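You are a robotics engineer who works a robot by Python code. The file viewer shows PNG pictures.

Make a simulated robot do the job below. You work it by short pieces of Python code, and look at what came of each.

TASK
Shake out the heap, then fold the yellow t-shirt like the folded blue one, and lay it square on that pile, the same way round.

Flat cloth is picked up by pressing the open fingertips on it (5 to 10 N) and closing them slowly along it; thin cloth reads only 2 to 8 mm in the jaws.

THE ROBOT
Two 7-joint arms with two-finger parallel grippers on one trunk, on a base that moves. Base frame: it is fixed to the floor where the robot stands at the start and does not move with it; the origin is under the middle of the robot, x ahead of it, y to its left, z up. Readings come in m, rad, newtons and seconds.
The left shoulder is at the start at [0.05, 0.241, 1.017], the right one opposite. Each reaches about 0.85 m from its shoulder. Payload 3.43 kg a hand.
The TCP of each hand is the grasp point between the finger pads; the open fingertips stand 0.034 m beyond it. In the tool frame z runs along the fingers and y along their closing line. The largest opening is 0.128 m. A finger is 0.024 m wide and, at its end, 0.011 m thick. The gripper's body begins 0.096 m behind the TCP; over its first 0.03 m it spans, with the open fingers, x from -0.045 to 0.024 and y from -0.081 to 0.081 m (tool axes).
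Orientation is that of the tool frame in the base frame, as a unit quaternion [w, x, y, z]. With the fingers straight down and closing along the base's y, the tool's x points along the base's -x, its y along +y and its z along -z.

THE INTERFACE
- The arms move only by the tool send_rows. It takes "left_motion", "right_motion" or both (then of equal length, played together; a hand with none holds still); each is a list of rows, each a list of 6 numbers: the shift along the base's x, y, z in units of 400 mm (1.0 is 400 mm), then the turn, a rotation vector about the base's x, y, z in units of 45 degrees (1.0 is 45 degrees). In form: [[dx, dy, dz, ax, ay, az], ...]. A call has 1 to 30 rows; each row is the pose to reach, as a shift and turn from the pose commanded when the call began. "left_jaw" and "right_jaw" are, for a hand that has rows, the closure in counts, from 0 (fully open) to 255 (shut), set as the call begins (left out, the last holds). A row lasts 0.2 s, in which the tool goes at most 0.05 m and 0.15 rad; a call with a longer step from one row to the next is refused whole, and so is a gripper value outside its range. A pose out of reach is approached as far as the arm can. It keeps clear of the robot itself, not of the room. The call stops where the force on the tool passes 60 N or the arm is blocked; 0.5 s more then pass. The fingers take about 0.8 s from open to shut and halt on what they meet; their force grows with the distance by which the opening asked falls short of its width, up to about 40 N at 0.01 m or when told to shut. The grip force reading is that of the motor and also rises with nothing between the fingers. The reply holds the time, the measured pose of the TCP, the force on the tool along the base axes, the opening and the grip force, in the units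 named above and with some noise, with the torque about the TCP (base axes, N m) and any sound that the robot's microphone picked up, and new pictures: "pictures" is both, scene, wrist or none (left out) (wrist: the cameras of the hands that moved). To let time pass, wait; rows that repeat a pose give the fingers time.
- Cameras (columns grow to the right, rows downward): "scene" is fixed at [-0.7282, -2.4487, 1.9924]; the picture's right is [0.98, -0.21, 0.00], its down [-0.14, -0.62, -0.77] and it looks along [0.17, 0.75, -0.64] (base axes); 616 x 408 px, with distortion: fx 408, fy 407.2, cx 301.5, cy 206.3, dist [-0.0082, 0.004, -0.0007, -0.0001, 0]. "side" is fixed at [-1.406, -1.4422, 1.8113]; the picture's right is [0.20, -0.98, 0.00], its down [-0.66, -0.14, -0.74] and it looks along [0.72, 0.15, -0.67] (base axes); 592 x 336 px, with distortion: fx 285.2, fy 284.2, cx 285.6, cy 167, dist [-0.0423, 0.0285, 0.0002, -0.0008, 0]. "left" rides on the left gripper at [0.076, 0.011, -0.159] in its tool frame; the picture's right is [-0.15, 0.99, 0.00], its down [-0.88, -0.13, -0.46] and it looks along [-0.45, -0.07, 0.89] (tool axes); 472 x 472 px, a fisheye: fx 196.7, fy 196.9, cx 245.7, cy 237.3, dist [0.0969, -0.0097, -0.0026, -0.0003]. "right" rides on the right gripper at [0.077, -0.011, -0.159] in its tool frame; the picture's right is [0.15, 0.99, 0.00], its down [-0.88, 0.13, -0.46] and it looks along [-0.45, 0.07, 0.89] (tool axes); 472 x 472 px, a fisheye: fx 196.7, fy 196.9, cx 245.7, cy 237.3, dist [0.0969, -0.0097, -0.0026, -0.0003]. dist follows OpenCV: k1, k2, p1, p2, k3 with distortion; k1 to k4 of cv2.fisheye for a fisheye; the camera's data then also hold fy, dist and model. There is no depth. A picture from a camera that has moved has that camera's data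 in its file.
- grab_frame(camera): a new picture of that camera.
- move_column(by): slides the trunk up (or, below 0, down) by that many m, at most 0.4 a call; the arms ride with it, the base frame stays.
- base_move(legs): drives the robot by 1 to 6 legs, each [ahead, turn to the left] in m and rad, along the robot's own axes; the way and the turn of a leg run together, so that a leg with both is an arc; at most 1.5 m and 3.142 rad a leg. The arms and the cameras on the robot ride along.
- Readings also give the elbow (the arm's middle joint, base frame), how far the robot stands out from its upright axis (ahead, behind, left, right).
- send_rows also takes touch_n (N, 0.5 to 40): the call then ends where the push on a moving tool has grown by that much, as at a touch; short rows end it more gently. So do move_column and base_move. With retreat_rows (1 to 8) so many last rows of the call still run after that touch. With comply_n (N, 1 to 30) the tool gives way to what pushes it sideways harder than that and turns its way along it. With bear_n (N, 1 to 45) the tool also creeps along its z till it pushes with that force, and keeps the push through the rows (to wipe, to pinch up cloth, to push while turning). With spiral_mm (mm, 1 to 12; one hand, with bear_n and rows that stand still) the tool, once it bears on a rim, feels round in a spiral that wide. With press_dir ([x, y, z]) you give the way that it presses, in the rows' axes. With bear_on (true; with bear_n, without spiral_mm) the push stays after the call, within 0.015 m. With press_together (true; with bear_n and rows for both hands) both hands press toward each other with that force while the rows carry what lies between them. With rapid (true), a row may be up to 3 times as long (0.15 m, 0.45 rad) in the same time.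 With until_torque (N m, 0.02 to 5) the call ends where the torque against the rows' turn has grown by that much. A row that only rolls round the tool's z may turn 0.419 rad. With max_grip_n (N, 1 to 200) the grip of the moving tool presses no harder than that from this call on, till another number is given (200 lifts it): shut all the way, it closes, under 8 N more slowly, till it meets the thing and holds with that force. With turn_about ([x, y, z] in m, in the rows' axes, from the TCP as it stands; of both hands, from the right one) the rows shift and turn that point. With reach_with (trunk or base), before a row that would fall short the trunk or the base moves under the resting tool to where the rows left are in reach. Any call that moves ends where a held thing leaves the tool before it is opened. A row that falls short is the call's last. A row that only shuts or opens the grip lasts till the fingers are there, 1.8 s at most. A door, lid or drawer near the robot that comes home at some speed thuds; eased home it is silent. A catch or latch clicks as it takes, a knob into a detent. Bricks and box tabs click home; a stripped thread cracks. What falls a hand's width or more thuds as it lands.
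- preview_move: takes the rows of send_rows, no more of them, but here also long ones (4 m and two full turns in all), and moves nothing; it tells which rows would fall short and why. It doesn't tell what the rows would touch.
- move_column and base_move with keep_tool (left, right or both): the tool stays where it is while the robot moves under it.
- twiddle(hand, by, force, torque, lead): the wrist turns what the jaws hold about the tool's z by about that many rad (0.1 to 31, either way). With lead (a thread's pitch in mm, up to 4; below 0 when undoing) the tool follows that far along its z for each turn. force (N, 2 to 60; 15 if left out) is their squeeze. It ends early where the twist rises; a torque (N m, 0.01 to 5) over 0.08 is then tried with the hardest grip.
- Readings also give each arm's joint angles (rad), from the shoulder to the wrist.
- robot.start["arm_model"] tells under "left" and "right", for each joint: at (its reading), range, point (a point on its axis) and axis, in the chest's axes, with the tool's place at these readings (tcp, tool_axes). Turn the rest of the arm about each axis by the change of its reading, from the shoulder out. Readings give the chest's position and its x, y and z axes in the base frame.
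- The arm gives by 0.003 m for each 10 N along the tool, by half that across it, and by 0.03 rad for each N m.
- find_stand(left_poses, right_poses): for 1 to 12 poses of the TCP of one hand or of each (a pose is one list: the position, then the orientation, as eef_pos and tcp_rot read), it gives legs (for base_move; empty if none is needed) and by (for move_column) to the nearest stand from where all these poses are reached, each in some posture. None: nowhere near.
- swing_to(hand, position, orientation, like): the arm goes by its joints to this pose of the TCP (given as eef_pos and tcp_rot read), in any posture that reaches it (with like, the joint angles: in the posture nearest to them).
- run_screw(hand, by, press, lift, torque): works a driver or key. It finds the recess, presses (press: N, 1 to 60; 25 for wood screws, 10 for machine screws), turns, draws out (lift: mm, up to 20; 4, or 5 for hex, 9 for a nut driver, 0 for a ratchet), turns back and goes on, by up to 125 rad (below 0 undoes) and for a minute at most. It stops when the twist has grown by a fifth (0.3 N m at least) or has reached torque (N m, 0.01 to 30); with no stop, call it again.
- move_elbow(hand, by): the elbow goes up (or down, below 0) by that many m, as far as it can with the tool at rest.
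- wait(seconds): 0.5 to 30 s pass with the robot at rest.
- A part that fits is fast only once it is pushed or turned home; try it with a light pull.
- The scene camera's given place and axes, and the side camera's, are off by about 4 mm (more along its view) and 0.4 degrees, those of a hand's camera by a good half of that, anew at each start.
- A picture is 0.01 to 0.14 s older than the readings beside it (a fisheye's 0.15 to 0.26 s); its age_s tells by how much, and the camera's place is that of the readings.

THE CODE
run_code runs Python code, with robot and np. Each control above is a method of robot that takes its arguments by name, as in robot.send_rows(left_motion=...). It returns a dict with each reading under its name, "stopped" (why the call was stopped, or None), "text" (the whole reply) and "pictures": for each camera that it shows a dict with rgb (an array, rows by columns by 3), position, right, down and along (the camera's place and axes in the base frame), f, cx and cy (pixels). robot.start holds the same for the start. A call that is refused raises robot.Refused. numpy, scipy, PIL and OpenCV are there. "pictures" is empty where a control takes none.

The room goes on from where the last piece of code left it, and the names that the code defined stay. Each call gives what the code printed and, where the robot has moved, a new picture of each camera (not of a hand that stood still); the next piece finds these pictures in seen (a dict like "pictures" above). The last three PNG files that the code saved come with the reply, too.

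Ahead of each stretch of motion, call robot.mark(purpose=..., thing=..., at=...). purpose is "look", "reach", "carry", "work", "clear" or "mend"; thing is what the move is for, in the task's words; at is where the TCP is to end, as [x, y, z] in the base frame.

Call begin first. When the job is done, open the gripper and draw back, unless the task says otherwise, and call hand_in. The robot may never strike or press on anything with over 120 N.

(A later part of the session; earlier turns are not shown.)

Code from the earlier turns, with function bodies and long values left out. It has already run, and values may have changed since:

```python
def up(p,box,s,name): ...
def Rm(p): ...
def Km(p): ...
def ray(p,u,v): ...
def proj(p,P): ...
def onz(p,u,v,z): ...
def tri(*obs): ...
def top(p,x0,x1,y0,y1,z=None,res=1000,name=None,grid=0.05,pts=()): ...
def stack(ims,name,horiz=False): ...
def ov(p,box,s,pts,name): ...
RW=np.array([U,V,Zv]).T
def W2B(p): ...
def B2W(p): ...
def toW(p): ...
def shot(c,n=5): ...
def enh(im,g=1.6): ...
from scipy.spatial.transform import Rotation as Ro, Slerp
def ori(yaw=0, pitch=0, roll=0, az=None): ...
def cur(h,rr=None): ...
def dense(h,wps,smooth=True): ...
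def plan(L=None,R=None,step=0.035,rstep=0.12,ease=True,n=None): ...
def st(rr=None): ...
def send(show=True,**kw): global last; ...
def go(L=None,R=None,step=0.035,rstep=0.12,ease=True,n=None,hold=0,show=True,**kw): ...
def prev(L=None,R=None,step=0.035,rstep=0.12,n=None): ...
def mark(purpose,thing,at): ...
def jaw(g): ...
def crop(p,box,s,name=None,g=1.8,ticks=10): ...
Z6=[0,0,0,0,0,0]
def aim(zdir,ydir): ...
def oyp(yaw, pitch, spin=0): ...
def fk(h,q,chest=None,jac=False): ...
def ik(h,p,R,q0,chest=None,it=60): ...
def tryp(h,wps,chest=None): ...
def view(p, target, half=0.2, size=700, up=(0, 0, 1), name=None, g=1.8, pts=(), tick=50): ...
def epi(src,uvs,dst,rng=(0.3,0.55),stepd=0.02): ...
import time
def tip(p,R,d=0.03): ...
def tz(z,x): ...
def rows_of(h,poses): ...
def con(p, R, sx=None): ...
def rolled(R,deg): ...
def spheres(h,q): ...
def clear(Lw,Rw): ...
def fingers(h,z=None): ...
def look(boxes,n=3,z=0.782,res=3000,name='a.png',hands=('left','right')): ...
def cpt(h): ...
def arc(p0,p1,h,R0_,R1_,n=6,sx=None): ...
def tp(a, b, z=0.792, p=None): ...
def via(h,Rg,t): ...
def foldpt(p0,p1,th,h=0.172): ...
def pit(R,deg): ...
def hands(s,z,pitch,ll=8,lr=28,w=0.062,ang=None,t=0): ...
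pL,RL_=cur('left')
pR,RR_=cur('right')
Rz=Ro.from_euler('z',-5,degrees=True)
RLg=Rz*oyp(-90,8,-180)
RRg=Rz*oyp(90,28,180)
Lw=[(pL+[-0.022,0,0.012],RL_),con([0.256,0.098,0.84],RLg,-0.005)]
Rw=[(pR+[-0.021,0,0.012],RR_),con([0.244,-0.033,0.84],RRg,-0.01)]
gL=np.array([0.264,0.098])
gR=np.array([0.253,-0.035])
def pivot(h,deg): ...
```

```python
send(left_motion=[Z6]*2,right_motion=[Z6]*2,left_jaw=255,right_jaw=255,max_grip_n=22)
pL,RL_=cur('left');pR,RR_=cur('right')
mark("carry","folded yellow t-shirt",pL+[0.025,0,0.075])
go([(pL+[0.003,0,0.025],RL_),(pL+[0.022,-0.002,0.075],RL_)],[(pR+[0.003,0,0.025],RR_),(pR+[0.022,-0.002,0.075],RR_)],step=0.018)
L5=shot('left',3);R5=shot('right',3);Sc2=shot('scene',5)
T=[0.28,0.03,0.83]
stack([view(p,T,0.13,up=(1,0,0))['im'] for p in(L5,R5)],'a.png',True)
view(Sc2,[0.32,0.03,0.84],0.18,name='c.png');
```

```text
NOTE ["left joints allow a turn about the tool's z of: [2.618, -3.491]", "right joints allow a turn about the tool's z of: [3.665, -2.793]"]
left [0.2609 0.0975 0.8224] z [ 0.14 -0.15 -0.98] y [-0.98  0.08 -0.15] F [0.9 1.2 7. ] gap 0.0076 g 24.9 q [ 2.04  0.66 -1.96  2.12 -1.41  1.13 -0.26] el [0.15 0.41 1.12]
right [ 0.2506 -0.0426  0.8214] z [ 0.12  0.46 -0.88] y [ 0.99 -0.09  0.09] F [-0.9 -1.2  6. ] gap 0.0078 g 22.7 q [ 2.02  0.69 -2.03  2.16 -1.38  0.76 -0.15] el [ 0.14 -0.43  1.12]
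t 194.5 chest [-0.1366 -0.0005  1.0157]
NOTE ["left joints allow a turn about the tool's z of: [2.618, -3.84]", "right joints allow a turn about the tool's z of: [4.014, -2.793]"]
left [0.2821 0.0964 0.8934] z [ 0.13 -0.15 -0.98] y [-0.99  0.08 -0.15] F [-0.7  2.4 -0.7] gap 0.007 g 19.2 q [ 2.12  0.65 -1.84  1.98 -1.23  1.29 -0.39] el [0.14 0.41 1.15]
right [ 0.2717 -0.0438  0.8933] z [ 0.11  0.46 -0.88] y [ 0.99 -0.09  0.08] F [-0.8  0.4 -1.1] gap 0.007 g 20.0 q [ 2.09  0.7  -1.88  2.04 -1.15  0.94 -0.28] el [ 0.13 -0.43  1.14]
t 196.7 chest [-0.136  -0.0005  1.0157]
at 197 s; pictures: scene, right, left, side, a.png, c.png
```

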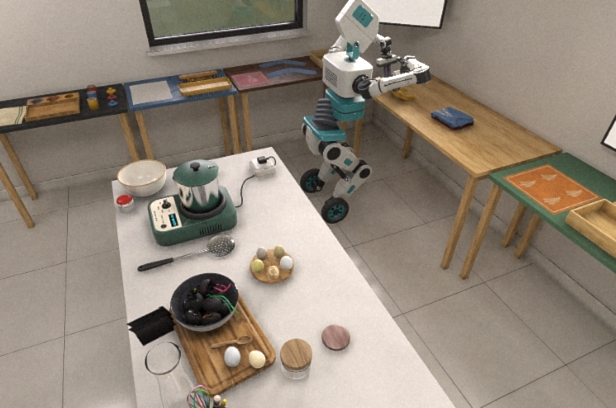

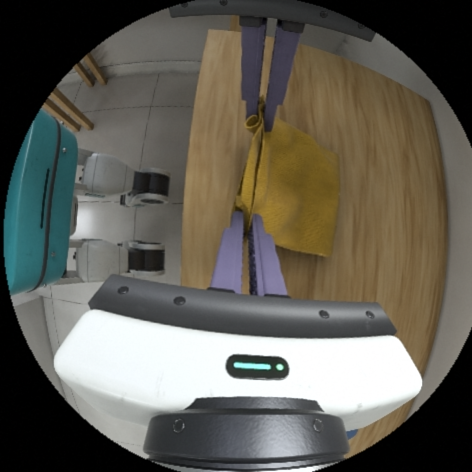

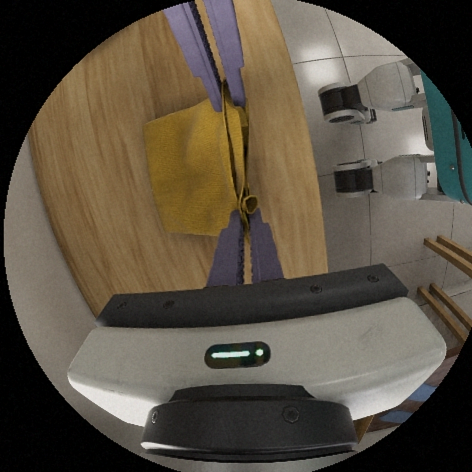

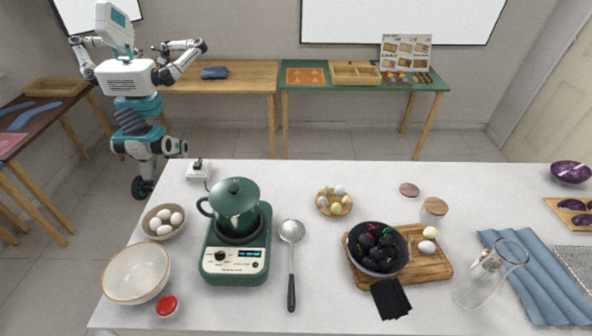

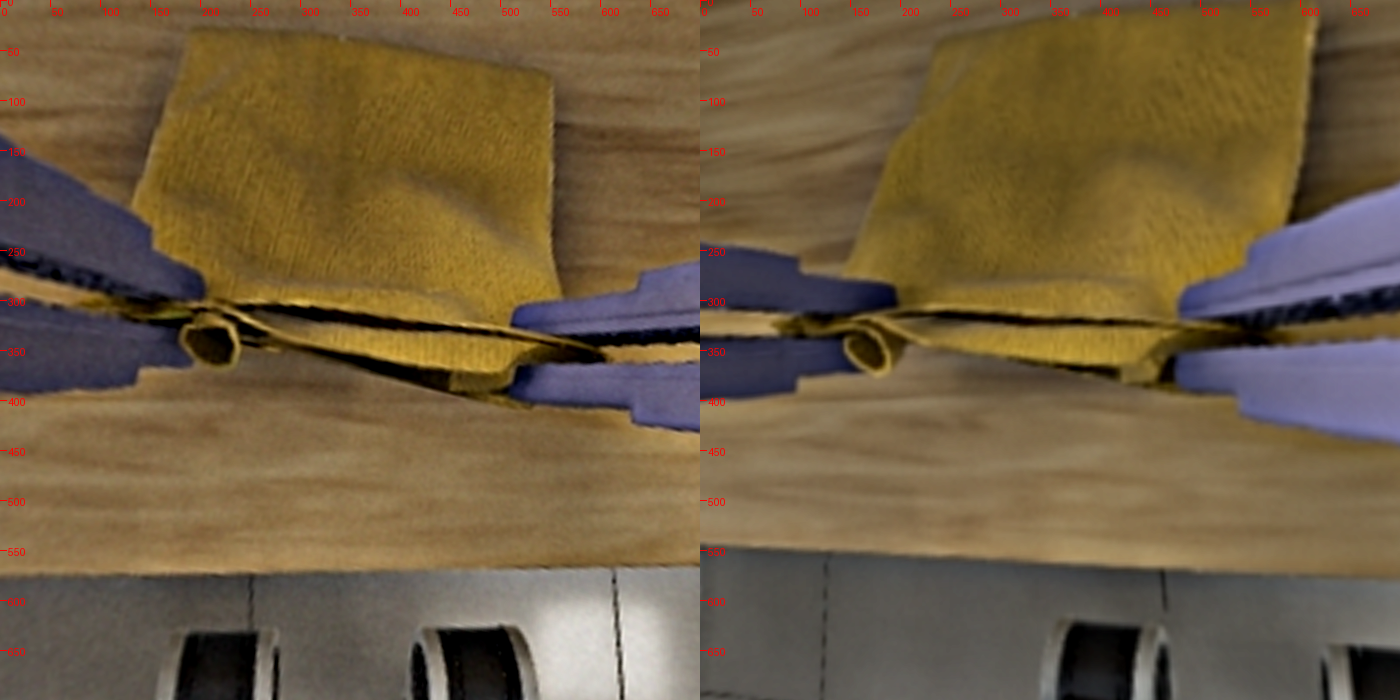

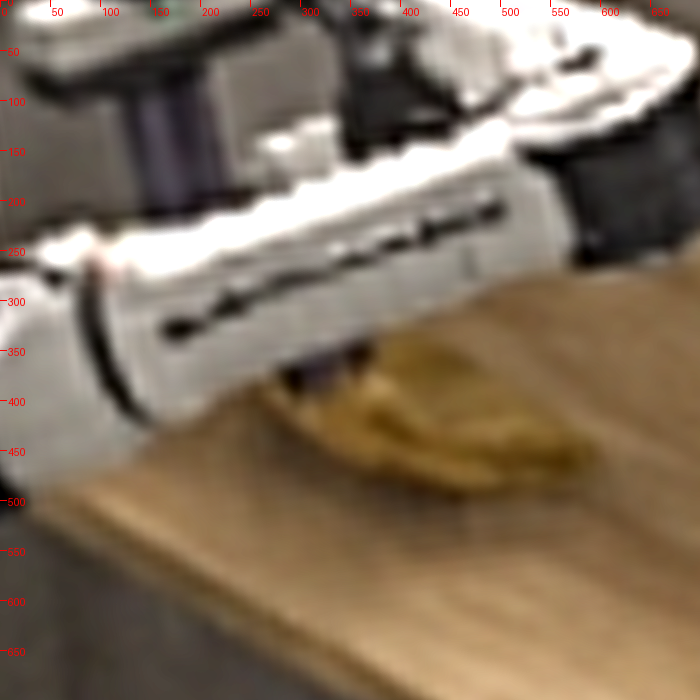

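```python
pL,RL_=cur('left');pR,RR_=cur('right')
wid=np.linalg.norm(cpt('left')-cpt('right')); print(wid,cpt('left'),cpt('right'))
cl=cpt('left');cr=cpt('right')
Lw=[con(cl+[0.04,-0.003,0.055],RLg,-0.005),con(cl+[0.085,-0.007,0.10],RLg,-0.005)];Rw=[con(cr+[0.04,-0.003,0.055],RRg,-0.01),con(cr+[0.085,-0.007,0.10],RRg,-0.01)]
mark("carry","folded yellow t-shirt",Lw[-1][0]+[0,0,0.1])
go(Lw,Rw,step=0.025,show=False)
last=robot.move_column(by=0.10); st()
L5=shot('left',3);R5=shot('right',3);Sc2=shot('scene',6);Sd2=shot('side',6)
T=[0.37,0.025,0.97]
stack([view(p,T,0.15,up=(1,0,0))['im'] for p in(L5,R5)],'a.png',True)
stack([view(p,T,0.2)['im'] for p in(Sc2,Sd2)],'c.png',True)
```

```text
0.13417681500781706 [0.2871 0.0967 0.8593] [ 0.2752 -0.037   0.8587]
NOTE ["left joints allow a turn about the tool's z of: [2.269, -4.189]", "right joints allow a turn about the tool's z of: [4.014, -2.443]"]
left [0.3718 0.0894 1.093 ] z [-0.01 -0.14 -0.99] y [-1.    0.09  0.  ] F [ 0.4 -0.2 -0.6] gap 0.007 g 19.4 q [ 2.12  0.38 -1.78  1.24 -0.98  1.64 -0.79] el [0.17 0.33 1.27]
right [ 0.3585 -0.0509  1.0926] z [ 0.05  0.47 -0.88] y [ 1.   -0.09  0.01] F [ 0.5 -0.1 -1. ] gap 0.007 g 19.9 q [ 2.1   0.53 -1.77  1.47 -0.86  1.29 -0.6 ] el [ 0.15 -0.38  1.25]
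t 200.5 chest [-0.1359 -0.0004  1.1158]
at 201 s; pictures: scene, right, left, side, a.png, c.png
```

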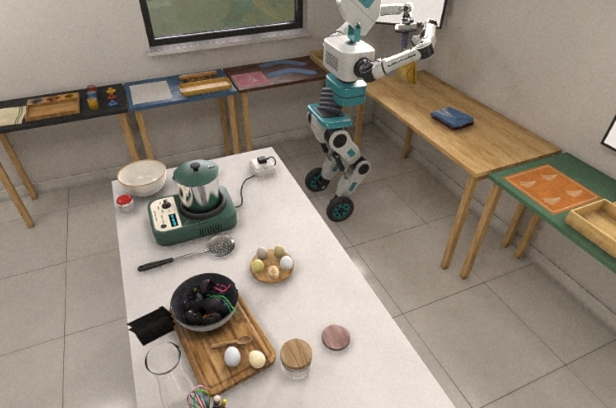

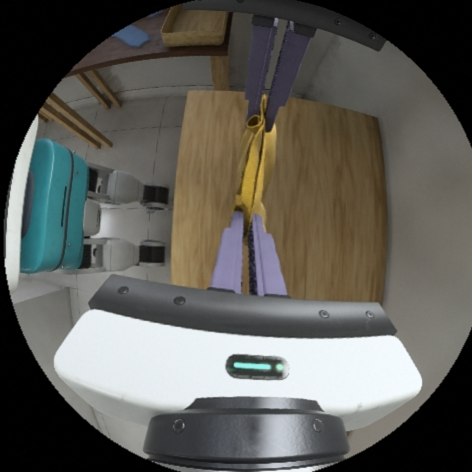

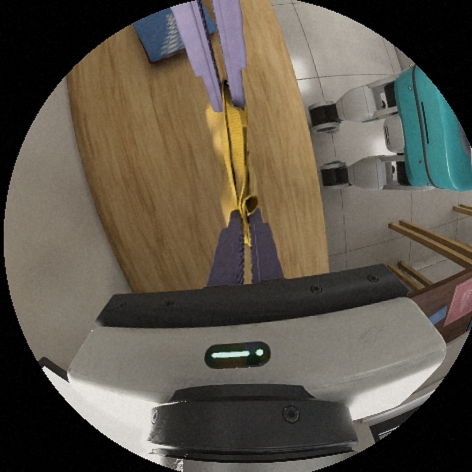

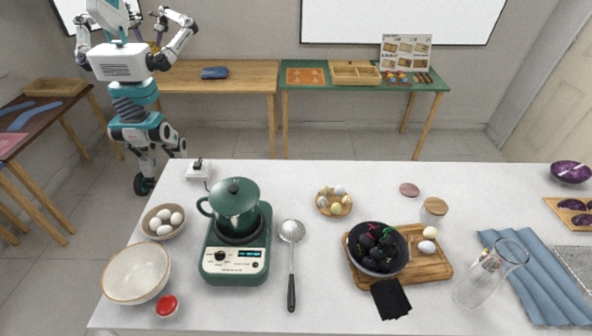

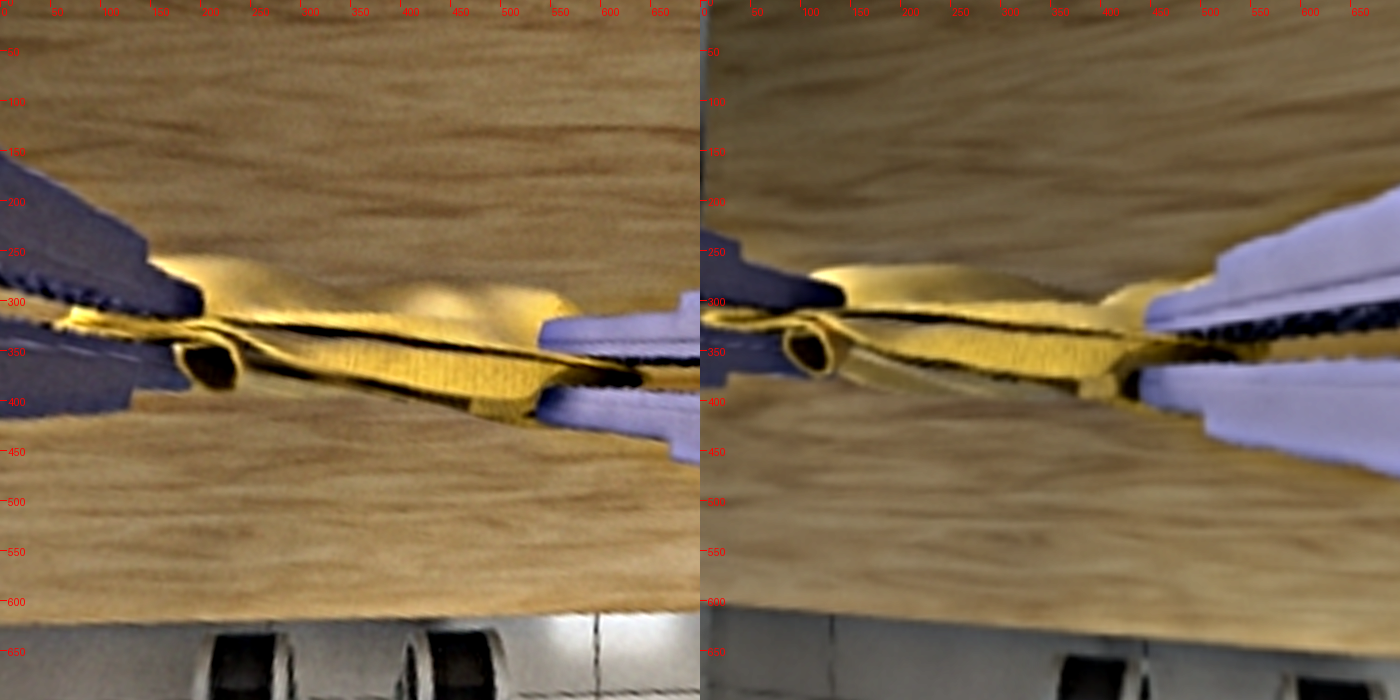

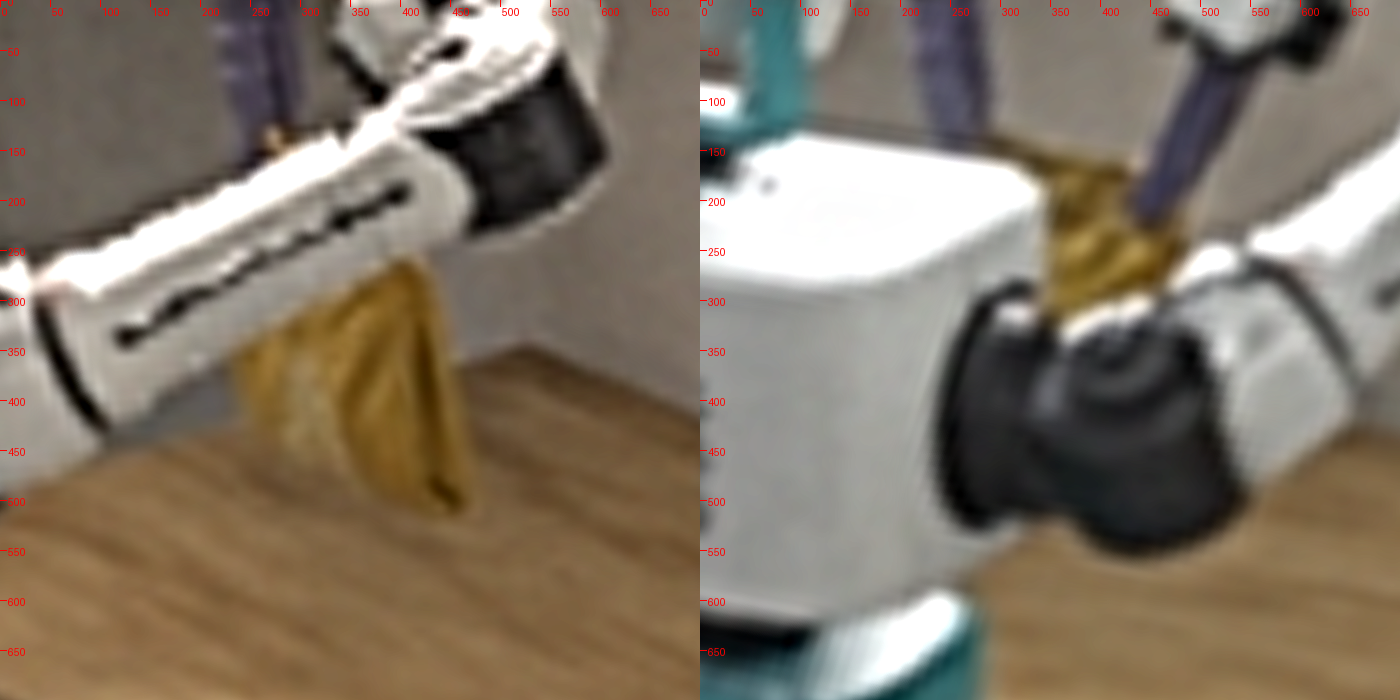

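```python
x,y,hd=last['robot x, y, heading']; cp=B2W(last['chest position']); hd0=np.arctan2(*(np.array(last['chest axes'])[0]@RW)[[1,0]])
print(cp,np.degrees(hd0))
h1=np.radians(-88);h2=np.radians(-25); dlt=np.array([-0.02,-0.40])-cp[:2]
d_,rho=np.linalg.solve([[np.cos(h1),np.sin(h2)-np.sin(h1)],[np.sin(h1),-(np.cos(h2)-np.cos(h1))]],dlt); print(d_,rho)
mark("carry","folded yellow t-shirt",[0.47,-0.53,1.09])
last=robot.base_move(legs=[[0,float(h1-hd0)],[float(d_),0],[float(rho*(h2-h1)),float(h2-h1)]]); st(); print(last['text'].split('\n')[-6:])
L5=shot('left',3);R5=shot('right',3);Sc2=shot('scene',6);Sd2=shot('side',6)
T=(cpt('left')+cpt('right'))/2-[0,0,0.1]
stack([view(p,T,0.2)['im'] for p in(Sc2,Sd2)],'c.png',True)
stack([top(p,0.3,0.62,-0.6,-0.24,z=0.808,res=1800,grid=0.02) for p in(L5,R5)],'a.png',True)
```

```text
[-0.1359 -0.0004  1.1158] -0.40937301655964364
0.23723544805945332 0.18651848890978132
left [ 0.4796 -0.522   1.0931] z [-0.07 -0.12 -0.99] y [-0.88  0.48  0.  ] F [1.6 0.4 0. ] gap 0.007 g 19.2 q [ 2.12  0.38 -1.78  1.25 -0.99  1.64 -0.78] el [ 0.39 -0.22  1.27]
right [ 0.4105 -0.6449  1.0934] z [ 0.23  0.41 -0.88] y [ 0.88 -0.48  0.01] F [ 1.6  0.2 -1.7] gap 0.0062 g 21.6 q [ 2.1   0.53 -1.76  1.47 -0.87  1.29 -0.59] el [ 0.09 -0.87  1.25]
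t 209.7 chest [-0.0211 -0.3994  1.1158]
['right_elbow: [0.418, -0.917, 1.254]', 'trunk travel left (down, up): [-0.287, 0.114]', 'robot x, y, heading: [0.2271, -0.4784, -0.234]', 'stands out: [0.58, 0.28, 0.41, 0.45]', 'chest position: [0.2265, -0.4777, 1.1158]', 'chest axes: [[0.9714, -0.2375, -0.0002], [0.2375, 0.9714, -0.0001], [0.0002, 0.0, 1.0]]']
at 210 s; pictures: scene, right, left, side, c.png, a.png
```

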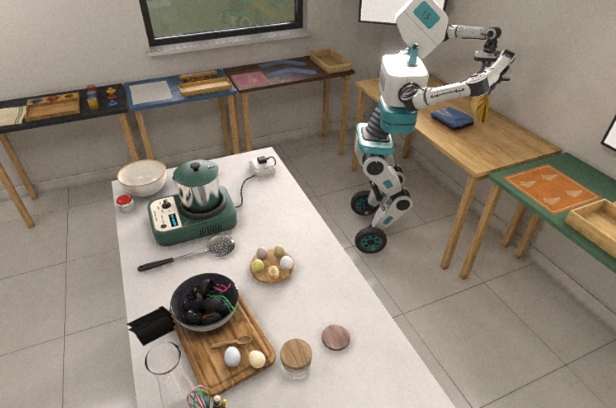

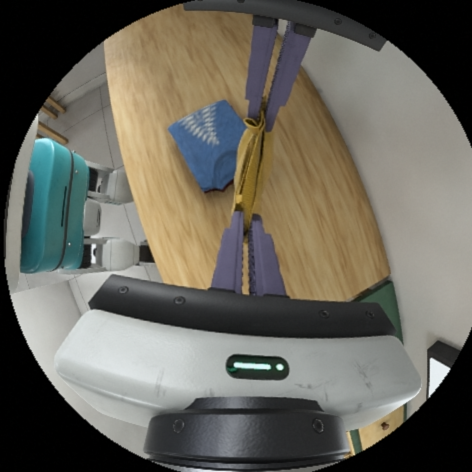

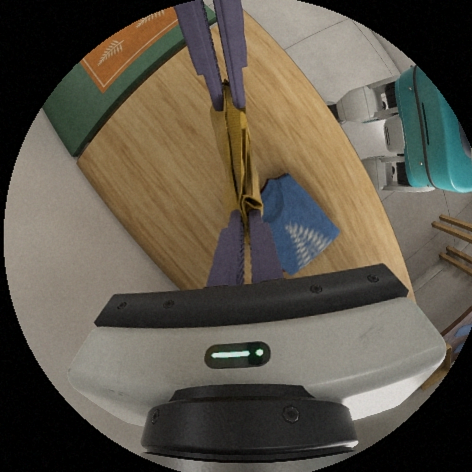

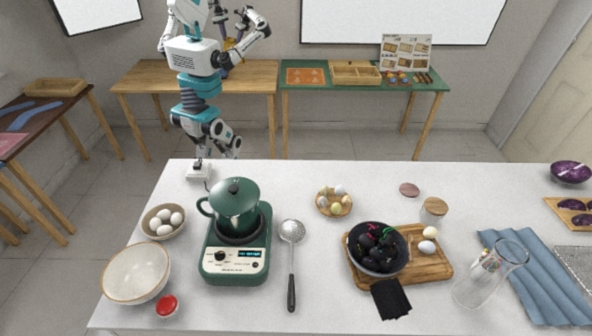

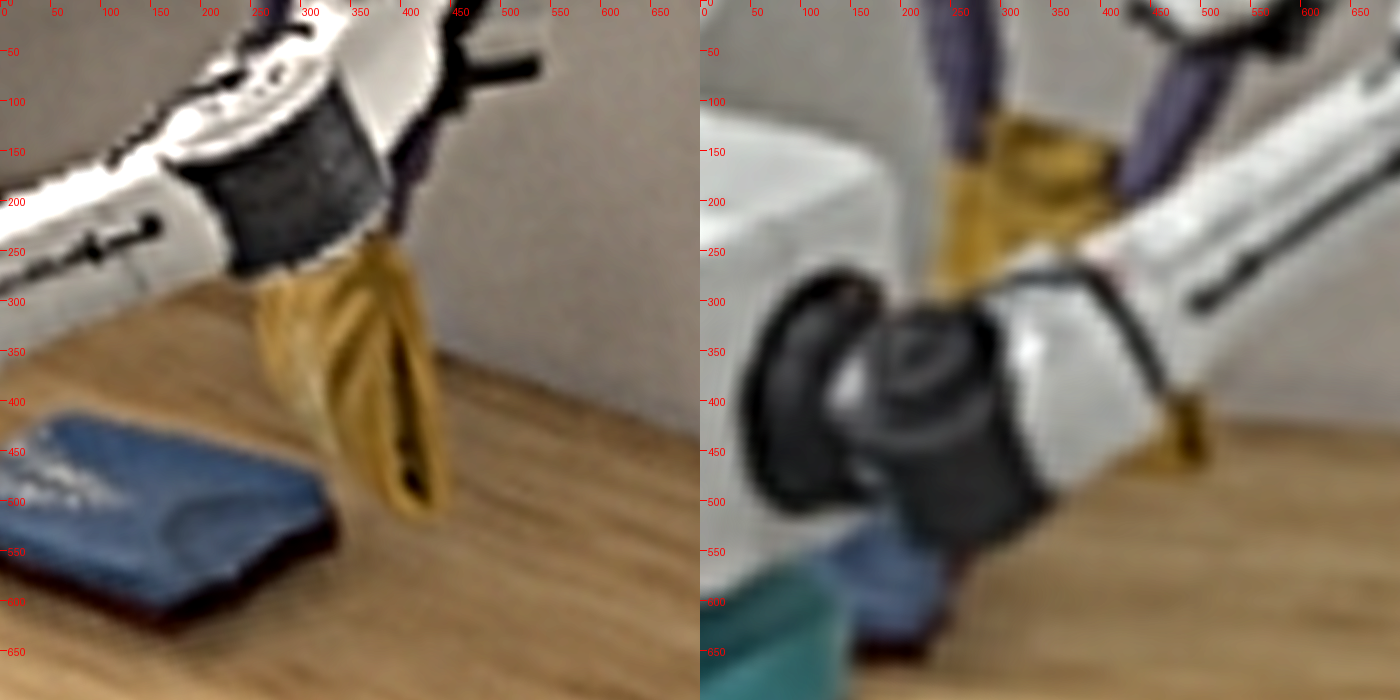

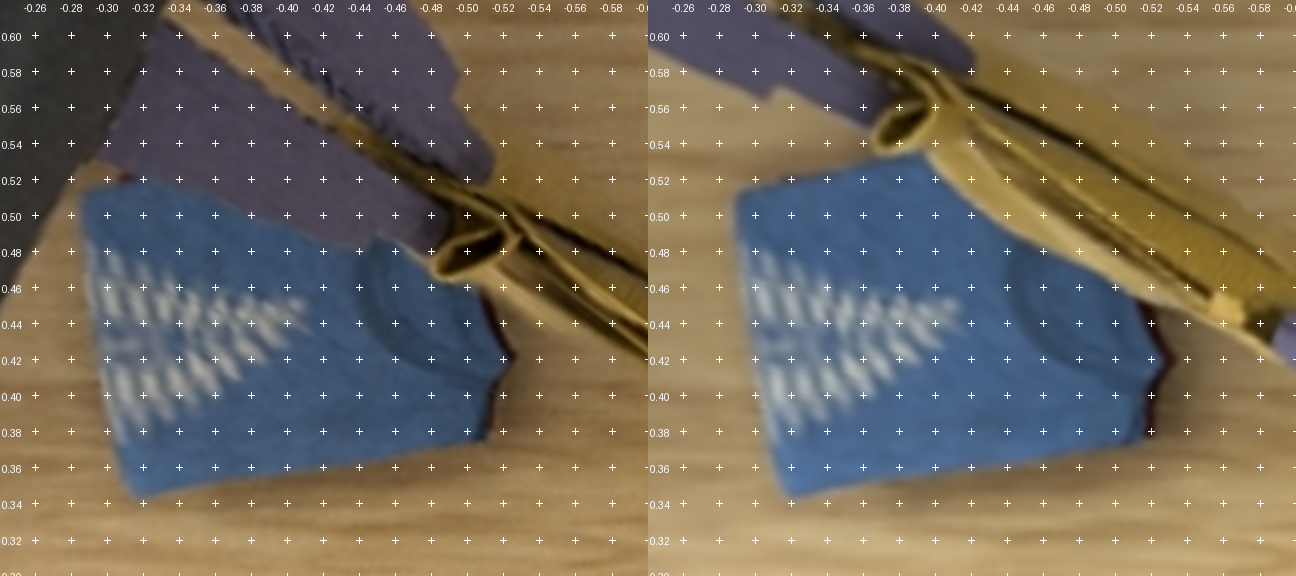

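```python
PC=np.array([0.451,-0.402,0]); pa=np.radians(-80.2); nn=np.array([np.cos(pa),np.sin(pa),0]); mm=np.array([-nn[1],nn[0],0]); ZP=0.812
cl=cpt('left');cr=cpt('right'); dv=cl-cr; a0=np.arctan2(dv[1],dv[0])-np.pi/2; mid0=(cl+cr)/2
F0=Ro.from_euler('z',a0); rel={h:(F0.inv().apply(cur(h)[0]-mid0),F0.inv()*cur(h)[1]) for h in('left','right')}
print(np.degrees(a0),mid0,np.linalg.norm(dv))
def pair(c,yaw,pitch):
    F=Ro.from_euler('z',yaw)*Ro.from_rotvec(np.radians([0,-pitch,0]))
    return [(np.asarray(c)+F.apply(rel[h][0]),F*rel[h][1]) for h in('left','right')]
def onpile(s,h,pitch,t=0,dy=0): return pair(PC+s*nn+t*mm+[0,0,ZP+h],pa+np.radians(dy),pitch)
st0=PC-0.108*nn+[0,0,ZP+0.225]
W1=[pair(mid0+(st0-mid0)*t+[0,0,0.01*np.sin(np.pi*t)],a0+(pa-a0)*t,0) for t in(0.25,0.5,0.75,1)]
W2=[onpile(-0.104,0.197,0),onpile(-0.078,0.172,-3),onpile(-0.03,0.135,-8),onpile(0.015,0.092,-14)]
W3=[onpile(0.058,0.052,-20),onpile(0.08,0.028,-24),onpile(0.087,0.016,-25)]
A_=W1+W2+W3
clear([w[0] for w in A_],[w[1] for w in A_]); prev([w[0] for w in A_],[w[1] for w in A_],step=0.035)
tryp('left',[w[0] for w in A_]);tryp('right',[w[1] for w in A_])
```

```text
-29.192122964015535 [ 0.4471 -0.5801  1.0587] 0.13473659786277967
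gaps [0.051, 0.052, 0.051, 0.052, 0.051, 0.052, 0.051, 0.052, 0.052, 0.052, 0.052, 0.052, 0.052, 0.052, 0.052, 0.052, 0.052, 0.052, 0.052, 0.052, 0.052, 0.052]
right hand would fall short: row 10, 11, 12 (row 10: the arm would meet the robot's body; short by 0.011 m and 0.035 rad; another posture of the arm reaches the last pose; with reach_with the robot looks for a place from which the rows are in reach)
left [ 0.488 -0.459  1.095] err 0.000 [ 2.15  0.54 -1.79  1.36 -0.98  1.69 -1.05] el [ 0.39 -0.17  1.26]
left [ 0.494 -0.399  1.092] err 0.000 [ 2.18  0.69 -1.82  1.44 -0.99  1.75 -1.33] el [ 0.39 -0.12  1.26]
left [ 0.498 -0.341  1.084] err 0.000 [ 2.2   0.83 -1.85  1.52 -1.02  1.8  -1.61] el [ 0.38 -0.08  1.24]
left [ 0.498 -0.284  1.071] err 0.000 [ 2.22  0.97 -1.87  1.59 -1.07  1.86 -1.9 ] el [ 0.37 -0.04  1.23]
left [ 0.499 -0.288  1.043] err 0.000 [ 2.17  0.99 -1.87  1.64 -1.1   1.8  -1.89] el [ 0.37 -0.04  1.22]
left [ 0.504 -0.316  1.018] err 0.000 [ 2.1   0.89 -1.89  1.6  -1.12  1.76 -1.85] el [ 0.38 -0.07  1.22]
left [ 0.512 -0.366  0.981] err 0.000 [ 2.01  0.69 -1.92  1.48 -1.14  1.71 -1.81] el [ 0.41 -0.13  1.21]
left [ 0.521 -0.414  0.937] err 0.000 [ 1.89  0.47 -1.96  1.27 -1.15  1.71 -1.8 ] el [ 0.42 -0.2   1.2 ]
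left [ 0.529 -0.459  0.896] err 0.000 [ 1.75  0.22 -1.98  0.95 -1.18  1.76 -1.85] el [ 0.42 -0.28  1.16]
left [ 0.533 -0.483  0.871] err 0.000 [ 1.64  0.04 -1.96  0.66 -1.25  1.84 -1.94] el [ 0.4  -0.33  1.13]
left [ 0.534 -0.491  0.859] err 0.000 [ 1.59 -0.03 -1.93  0.52 -1.31  1.86 -1.99] el [ 0.39 -0.35  1.11]
right [ 0.393 -0.564  1.095] err 0.000 [ 2.15  0.45 -1.7   1.68 -1.02  1.16 -0.06] el [ 0.1  -0.85  1.27]
right [ 0.379 -0.481  1.093] err 0.000 [ 2.2   0.26 -1.64  1.76 -1.18  1.12  0.48] el [ 0.13 -0.8   1.29]
right [ 0.367 -0.395  1.084] err 0.000 [ 2.25 -0.02 -1.59  1.7  -1.29  1.17  0.95] el [ 0.16 -0.72  1.31]
right [ 0.359 -0.308  1.072] err 0.000 [ 2.31 -0.34 -1.54  1.46 -1.32  1.27  1.27] el [ 0.17 -0.61  1.31]
right [ 0.36  -0.312  1.044] err 0.000 [ 2.24 -0.34 -1.57  1.52 -1.4   1.25  1.32] el [ 0.18 -0.62  1.29]
right [ 0.365 -0.339  1.019] err 0.000 [ 2.14 -0.24 -1.6   1.65 -1.5   1.2   1.37] el [ 0.19 -0.66  1.27]
right [ 0.373 -0.39   0.981] err 0.000 [ 1.99 -0.05 -1.66  1.82 -1.65  1.12  1.39] el [ 0.2  -0.72  1.24]
right [ 0.382 -0.437  0.938] err 0.000 [ 1.82  0.15 -1.71  1.93 -1.79  1.02  1.35] el [ 0.19 -0.79  1.19]
right [ 0.389 -0.483  0.897] err 0.000 [ 1.64  0.34 -1.72  1.96 -1.86  0.91  1.22] el [ 0.16 -0.84  1.13]
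right [ 0.394 -0.507  0.872] err 0.000 [ 1.52  0.44 -1.68  1.94 -1.87  0.86  1.09] el [ 0.14 -0.86  1.1 ]
right [ 0.395 -0.515  0.86 ] err 0.000 [ 1.44  0.47 -1.65  1.92 -1.88  0.86  1.04] el [ 0.13 -0.87  1.08]
at 210 s; pictures: scene, side
```

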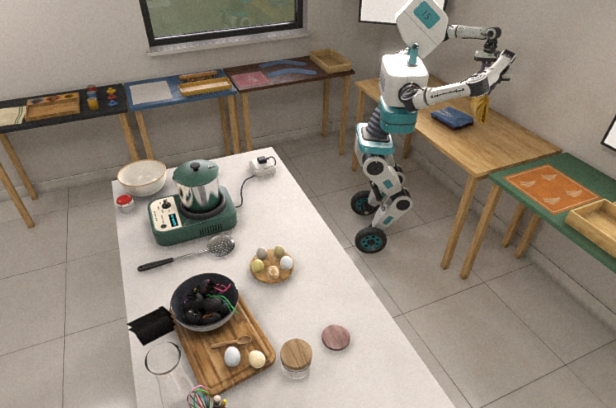

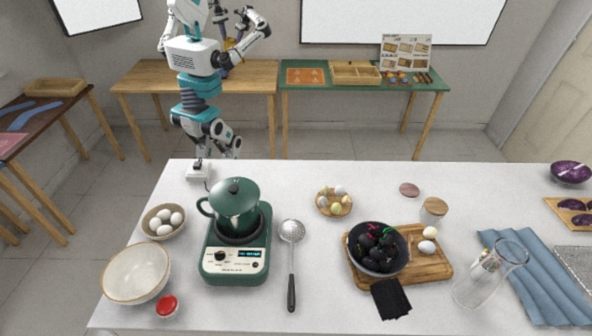

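```python
for p_ in(-10,-16,-22):
    W1=[pair(mid0+(st0-mid0)*t+[0,0,0.005*np.sin(np.pi*t)],a0+(pa-a0)*t,p_*t) for t in(0.25,0.5,0.75,1)]
    W2=[onpile(-0.104,0.197,p_),onpile(-0.078,0.172,p_),onpile(-0.03,0.135,p_-1),onpile(0.015,0.092,min(p_-1,-16))]
    W3=[onpile(0.058,0.052,-22),onpile(0.08,0.028,-24),onpile(0.087,0.016,-25)]
    A_=W1+W2+W3
    print(p_); prev([w[0] for w in A_],[w[1] for w in A_],step=0.03)
```

```text
-10
every row is in reach
-16
every row is in reach
-22
every row is in reach
at 210 s; pictures: scene, side
```

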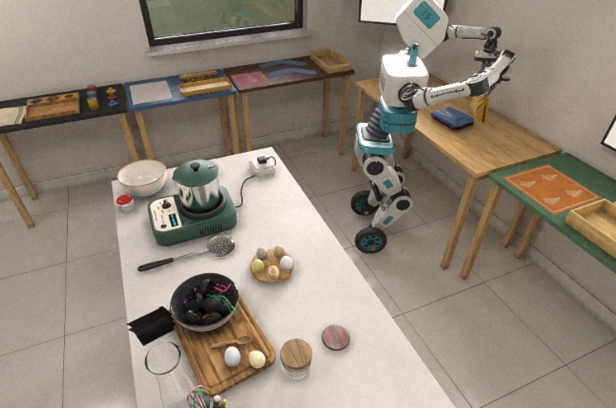

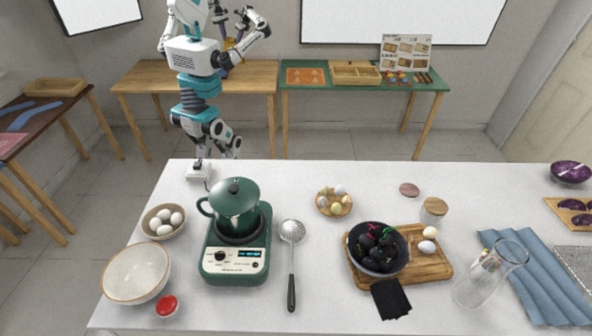

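```python
p_=-14; st0=PC-0.10*nn+[0,0,ZP+0.22]
W1=[pair(mid0+(st0-mid0)*t+[0,0,0.005*np.sin(np.pi*t)],a0+(pa-a0)*t,p_*t) for t in(0.25,0.5,0.75,1)]
mark("carry","folded yellow t-shirt",W1[-1][1][0])
go([w[0] for w in W1],[w[1] for w in W1],step=0.025,max_grip_n=26)
time.sleep(0.6)
L5=shot('left',3);R5=shot('right',3);Sc2=shot('scene',6);Sd2=shot('side',6)
T=np.array([0.44,-0.33,0.91])
vs=view(Sc2,T,0.2,pts=[cpt('left'),cpt('right')]);vd=view(Sd2,T,0.2,pts=[cpt('left'),cpt('right')])
stack([vs['im'],vd['im']],'c.png',True)
stack([top(p,0.3,0.6,-0.55,-0.2,z=0.83,res=2000,grid=0.02) for p in(L5,R5)],'a.png',True)
print(L5['position'],R5['position'],cpt('left'),cpt('right'))
```

```text
NOTE ["left joints allow a turn about the tool's z of: [1.047, -5.061]", "right joints allow a turn about the tool's z of: [0.0, -4.363]"]
left [ 0.5006 -0.3003  1.0654] z [-0.18  0.21 -0.96] y [-0.17  0.95  0.24] F [ 0.4 -0.5 -0.4] gap 0.0065 g 23.1 q [ 2.23  0.75 -2.01  1.47 -1.05  1.94 -1.87] el [ 0.38 -0.1   1.26]
right [ 0.3616 -0.3244  1.0665] z [ 0.43  0.29 -0.86] y [ 0.18 -0.96 -0.23] F [-0.9 -1.5 -1.1] gap 0.0062 g 24.0 q [ 2.58 -0.2  -1.86  1.65 -0.87  0.71  1.13] el [ 0.11 -0.63  1.37]
t 214.6 chest [-0.0212 -0.3995  1.1157]
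[ 0.452  -0.3393  1.2317] [ 0.3591 -0.3556  1.2406] [ 0.4997 -0.2919  1.032 ] [ 0.3673 -0.315   1.0328]
at 215 s; pictures: scene, right, left, side, c.png, a.png
```

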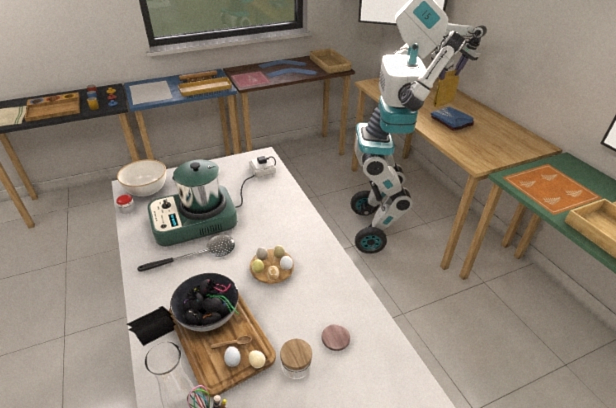

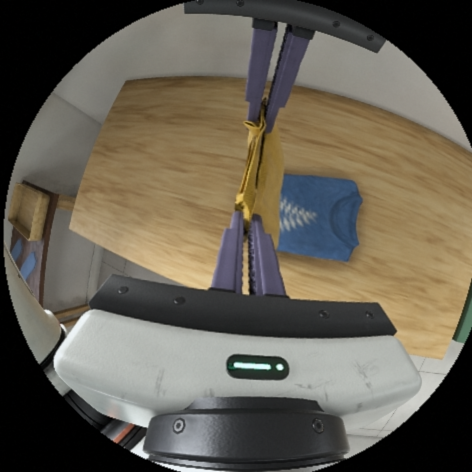

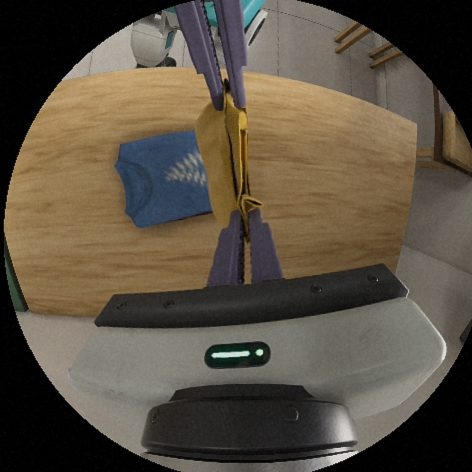

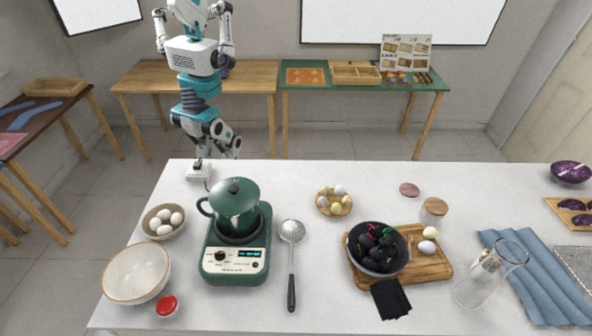

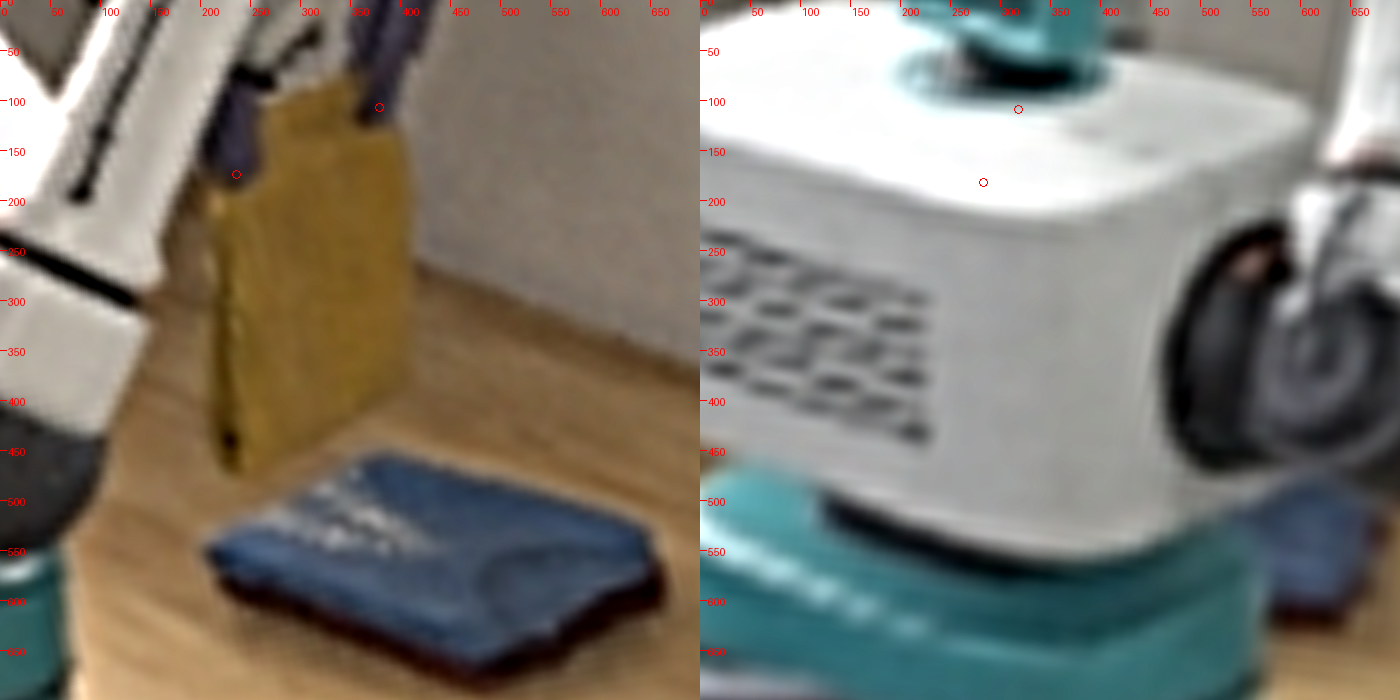

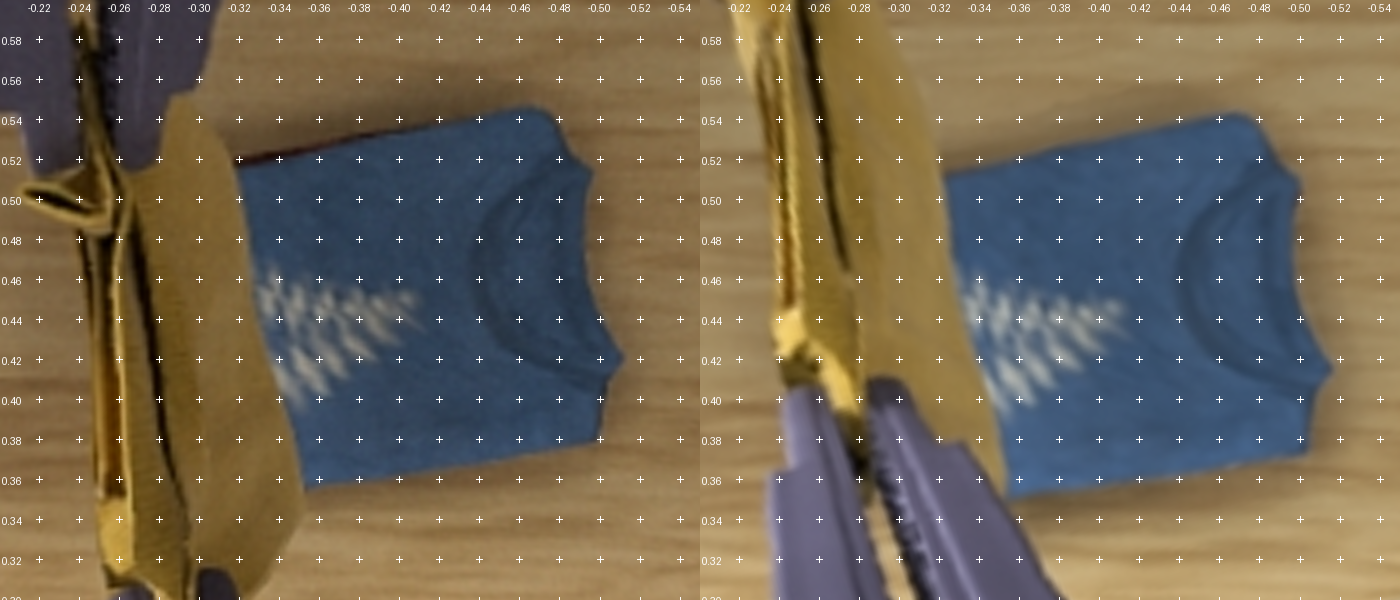

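```python
tt=-0.003
W2=[onpile(-0.099,0.192,-14,tt),onpile(-0.082,0.168,-14,tt),onpile(-0.04,0.133,-15,tt),onpile(0.008,0.09,-18,tt)]
mark("carry","folded yellow t-shirt",onpile(0.085,0.016,-25,tt)[1][0])
go([w[0] for w in W2],[w[1] for w in W2],step=0.016)
L5=shot('left',3);R5=shot('right',3);Sc2=shot('scene',6)
T=np.array([0.45,-0.39,0.85])
vs=view(Sc2,T,0.18,name='c.png')
def outline():
    return [PC+s*nn+t*mm for s in(-0.102,0,0.102) for t in(-0.089,0.089)]
stack([enh(top(p,0.3,0.6,-0.55,-0.22,z=0.825,res=2000,grid=0.02,pts=outline())) for p in(L5,R5)],'a.png',True)
print(L5['position'],R5['position'],cpt('left'),cpt('right'))
```

```text
NOTE ["left joints allow a turn about the tool's z of: [1.222, -4.887]", "right joints allow a turn about the tool's z of: [3.142, -4.363]"]
left [ 0.516  -0.4096  0.9352] z [-0.19  0.27 -0.94] y [-0.17  0.94  0.31] F [-0.5 -0.3 -1.5] gap 0.0065 g 23.3 q [ 1.92  0.42 -2.04  1.25 -1.11  1.72 -1.8 ] el [ 0.42 -0.21  1.21]
right [ 0.378  -0.433   0.9351] z [ 0.42  0.34 -0.84] y [ 0.16 -0.94 -0.3 ] F [-0.2 -0.8  0.8] gap 0.0062 g 23.6 q [ 2.44 -0.12 -2.26  1.94 -1.23  0.23  1.3 ] el [ 0.14 -0.68  1.34]
t 218.4 chest [-0.0212 -0.3993  1.1167]
[ 0.4685 -0.459   1.0993] [ 0.3787 -0.4755  1.107 ] [ 0.5146 -0.3992  0.9025] [ 0.3832 -0.4216  0.9019]
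at 218 s; pictures: scene, right, left, side, c.png, a.png
```

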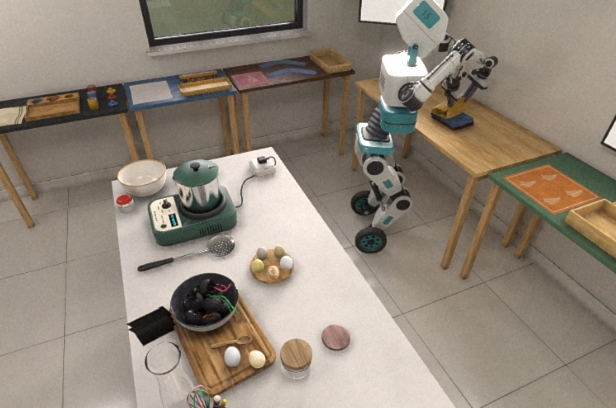

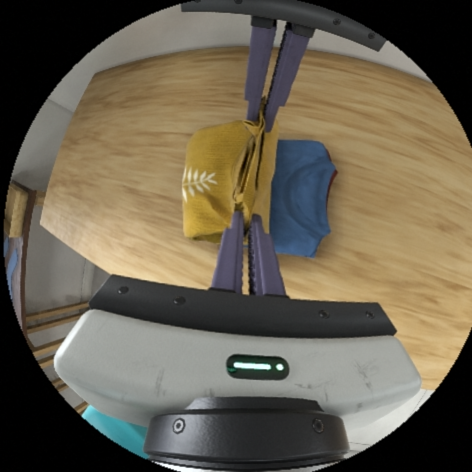

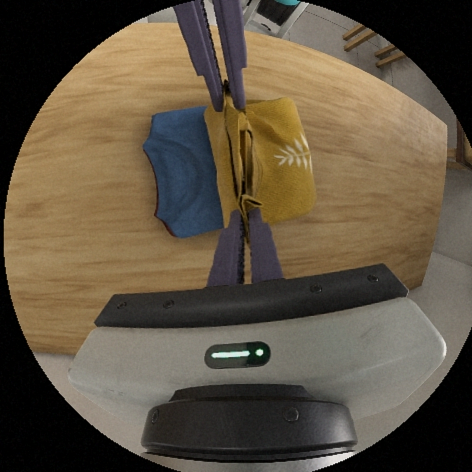

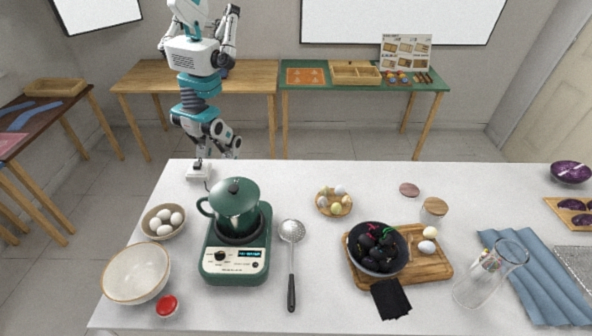

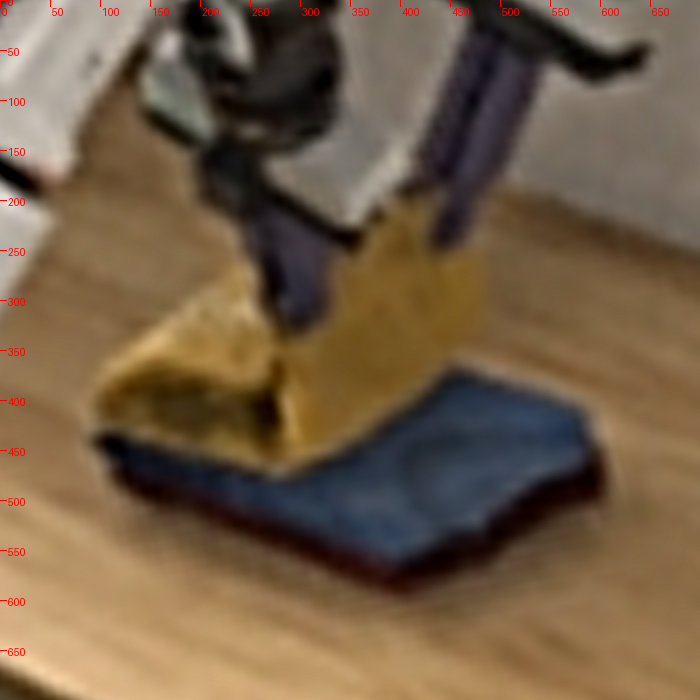

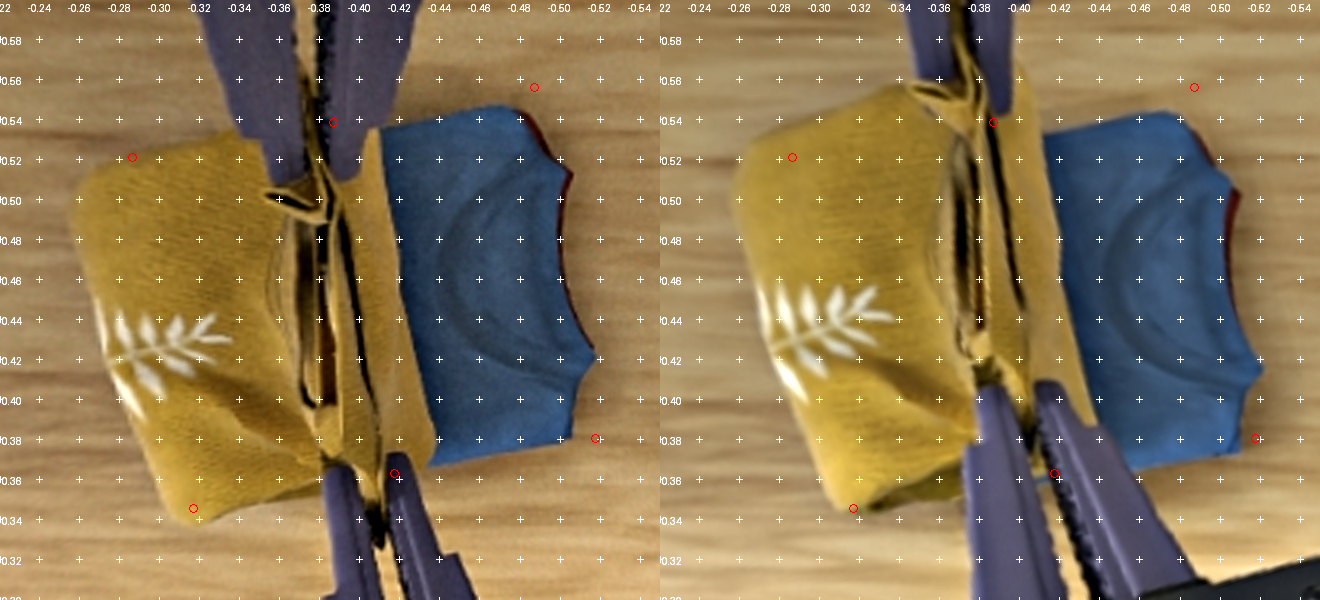

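```python
W3=[onpile(0.052,0.055,-22,-0.001),onpile(0.078,0.033,-25,0),onpile(0.089,0.022,-26,0)]
t_=robot.preview_move(**plan([w[0] for w in W3],[w[1] for w in W3],0.014))['text'];print(t_)
if t_.startswith('every'):
    go([w[0] for w in W3],[w[1] for w in W3],step=0.014)
L5=shot('left',3);R5=shot('right',3);Sc2=shot('scene',6)
vs=view(Sc2,T,0.18,name='c.png')
stack([enh(top(p,0.3,0.6,-0.57,-0.24,z=0.83,res=2000,grid=0.02,pts=outline())) for p in(L5,R5)],'a.png',True)
print(L5['position'],R5['position'],cpt('left'),cpt('right'))
```

```text
every row is in reach
NOTE ["left joints allow a turn about the tool's z of: [0.873, -5.061]", "right joints allow a turn about the tool's z of: [6.109, -5.585]"]
left [ 0.5336 -0.491   0.8672] z [-0.21  0.41 -0.89] y [-0.16  0.88  0.45] F [-0.7  3.2  3.3] gap 0.007 g 24.6 q [ 1.61 -0.1  -2.09  0.43 -1.17  1.87 -2.05] el [ 0.38 -0.37  1.12]
right [ 0.3952 -0.5165  0.8659] z [ 0.4   0.46 -0.79] y [ 0.16 -0.89 -0.43] F [-1.3  0.7  2.7] gap 0.0062 g 23.8 q [ 2.15  0.12 -2.46  1.92 -1.38  0.06  1.1 ] el [ 0.16 -0.77  1.27]
t 220.7 chest [-0.0218 -0.3989  1.1168]
[ 0.4907 -0.565   1.0229] [ 0.3991 -0.5838  1.0298] [ 0.5311 -0.4758  0.8365] [ 0.3997 -0.5004  0.8347]
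at 221 s; pictures: scene, right, left, side, c.png, a.png
```

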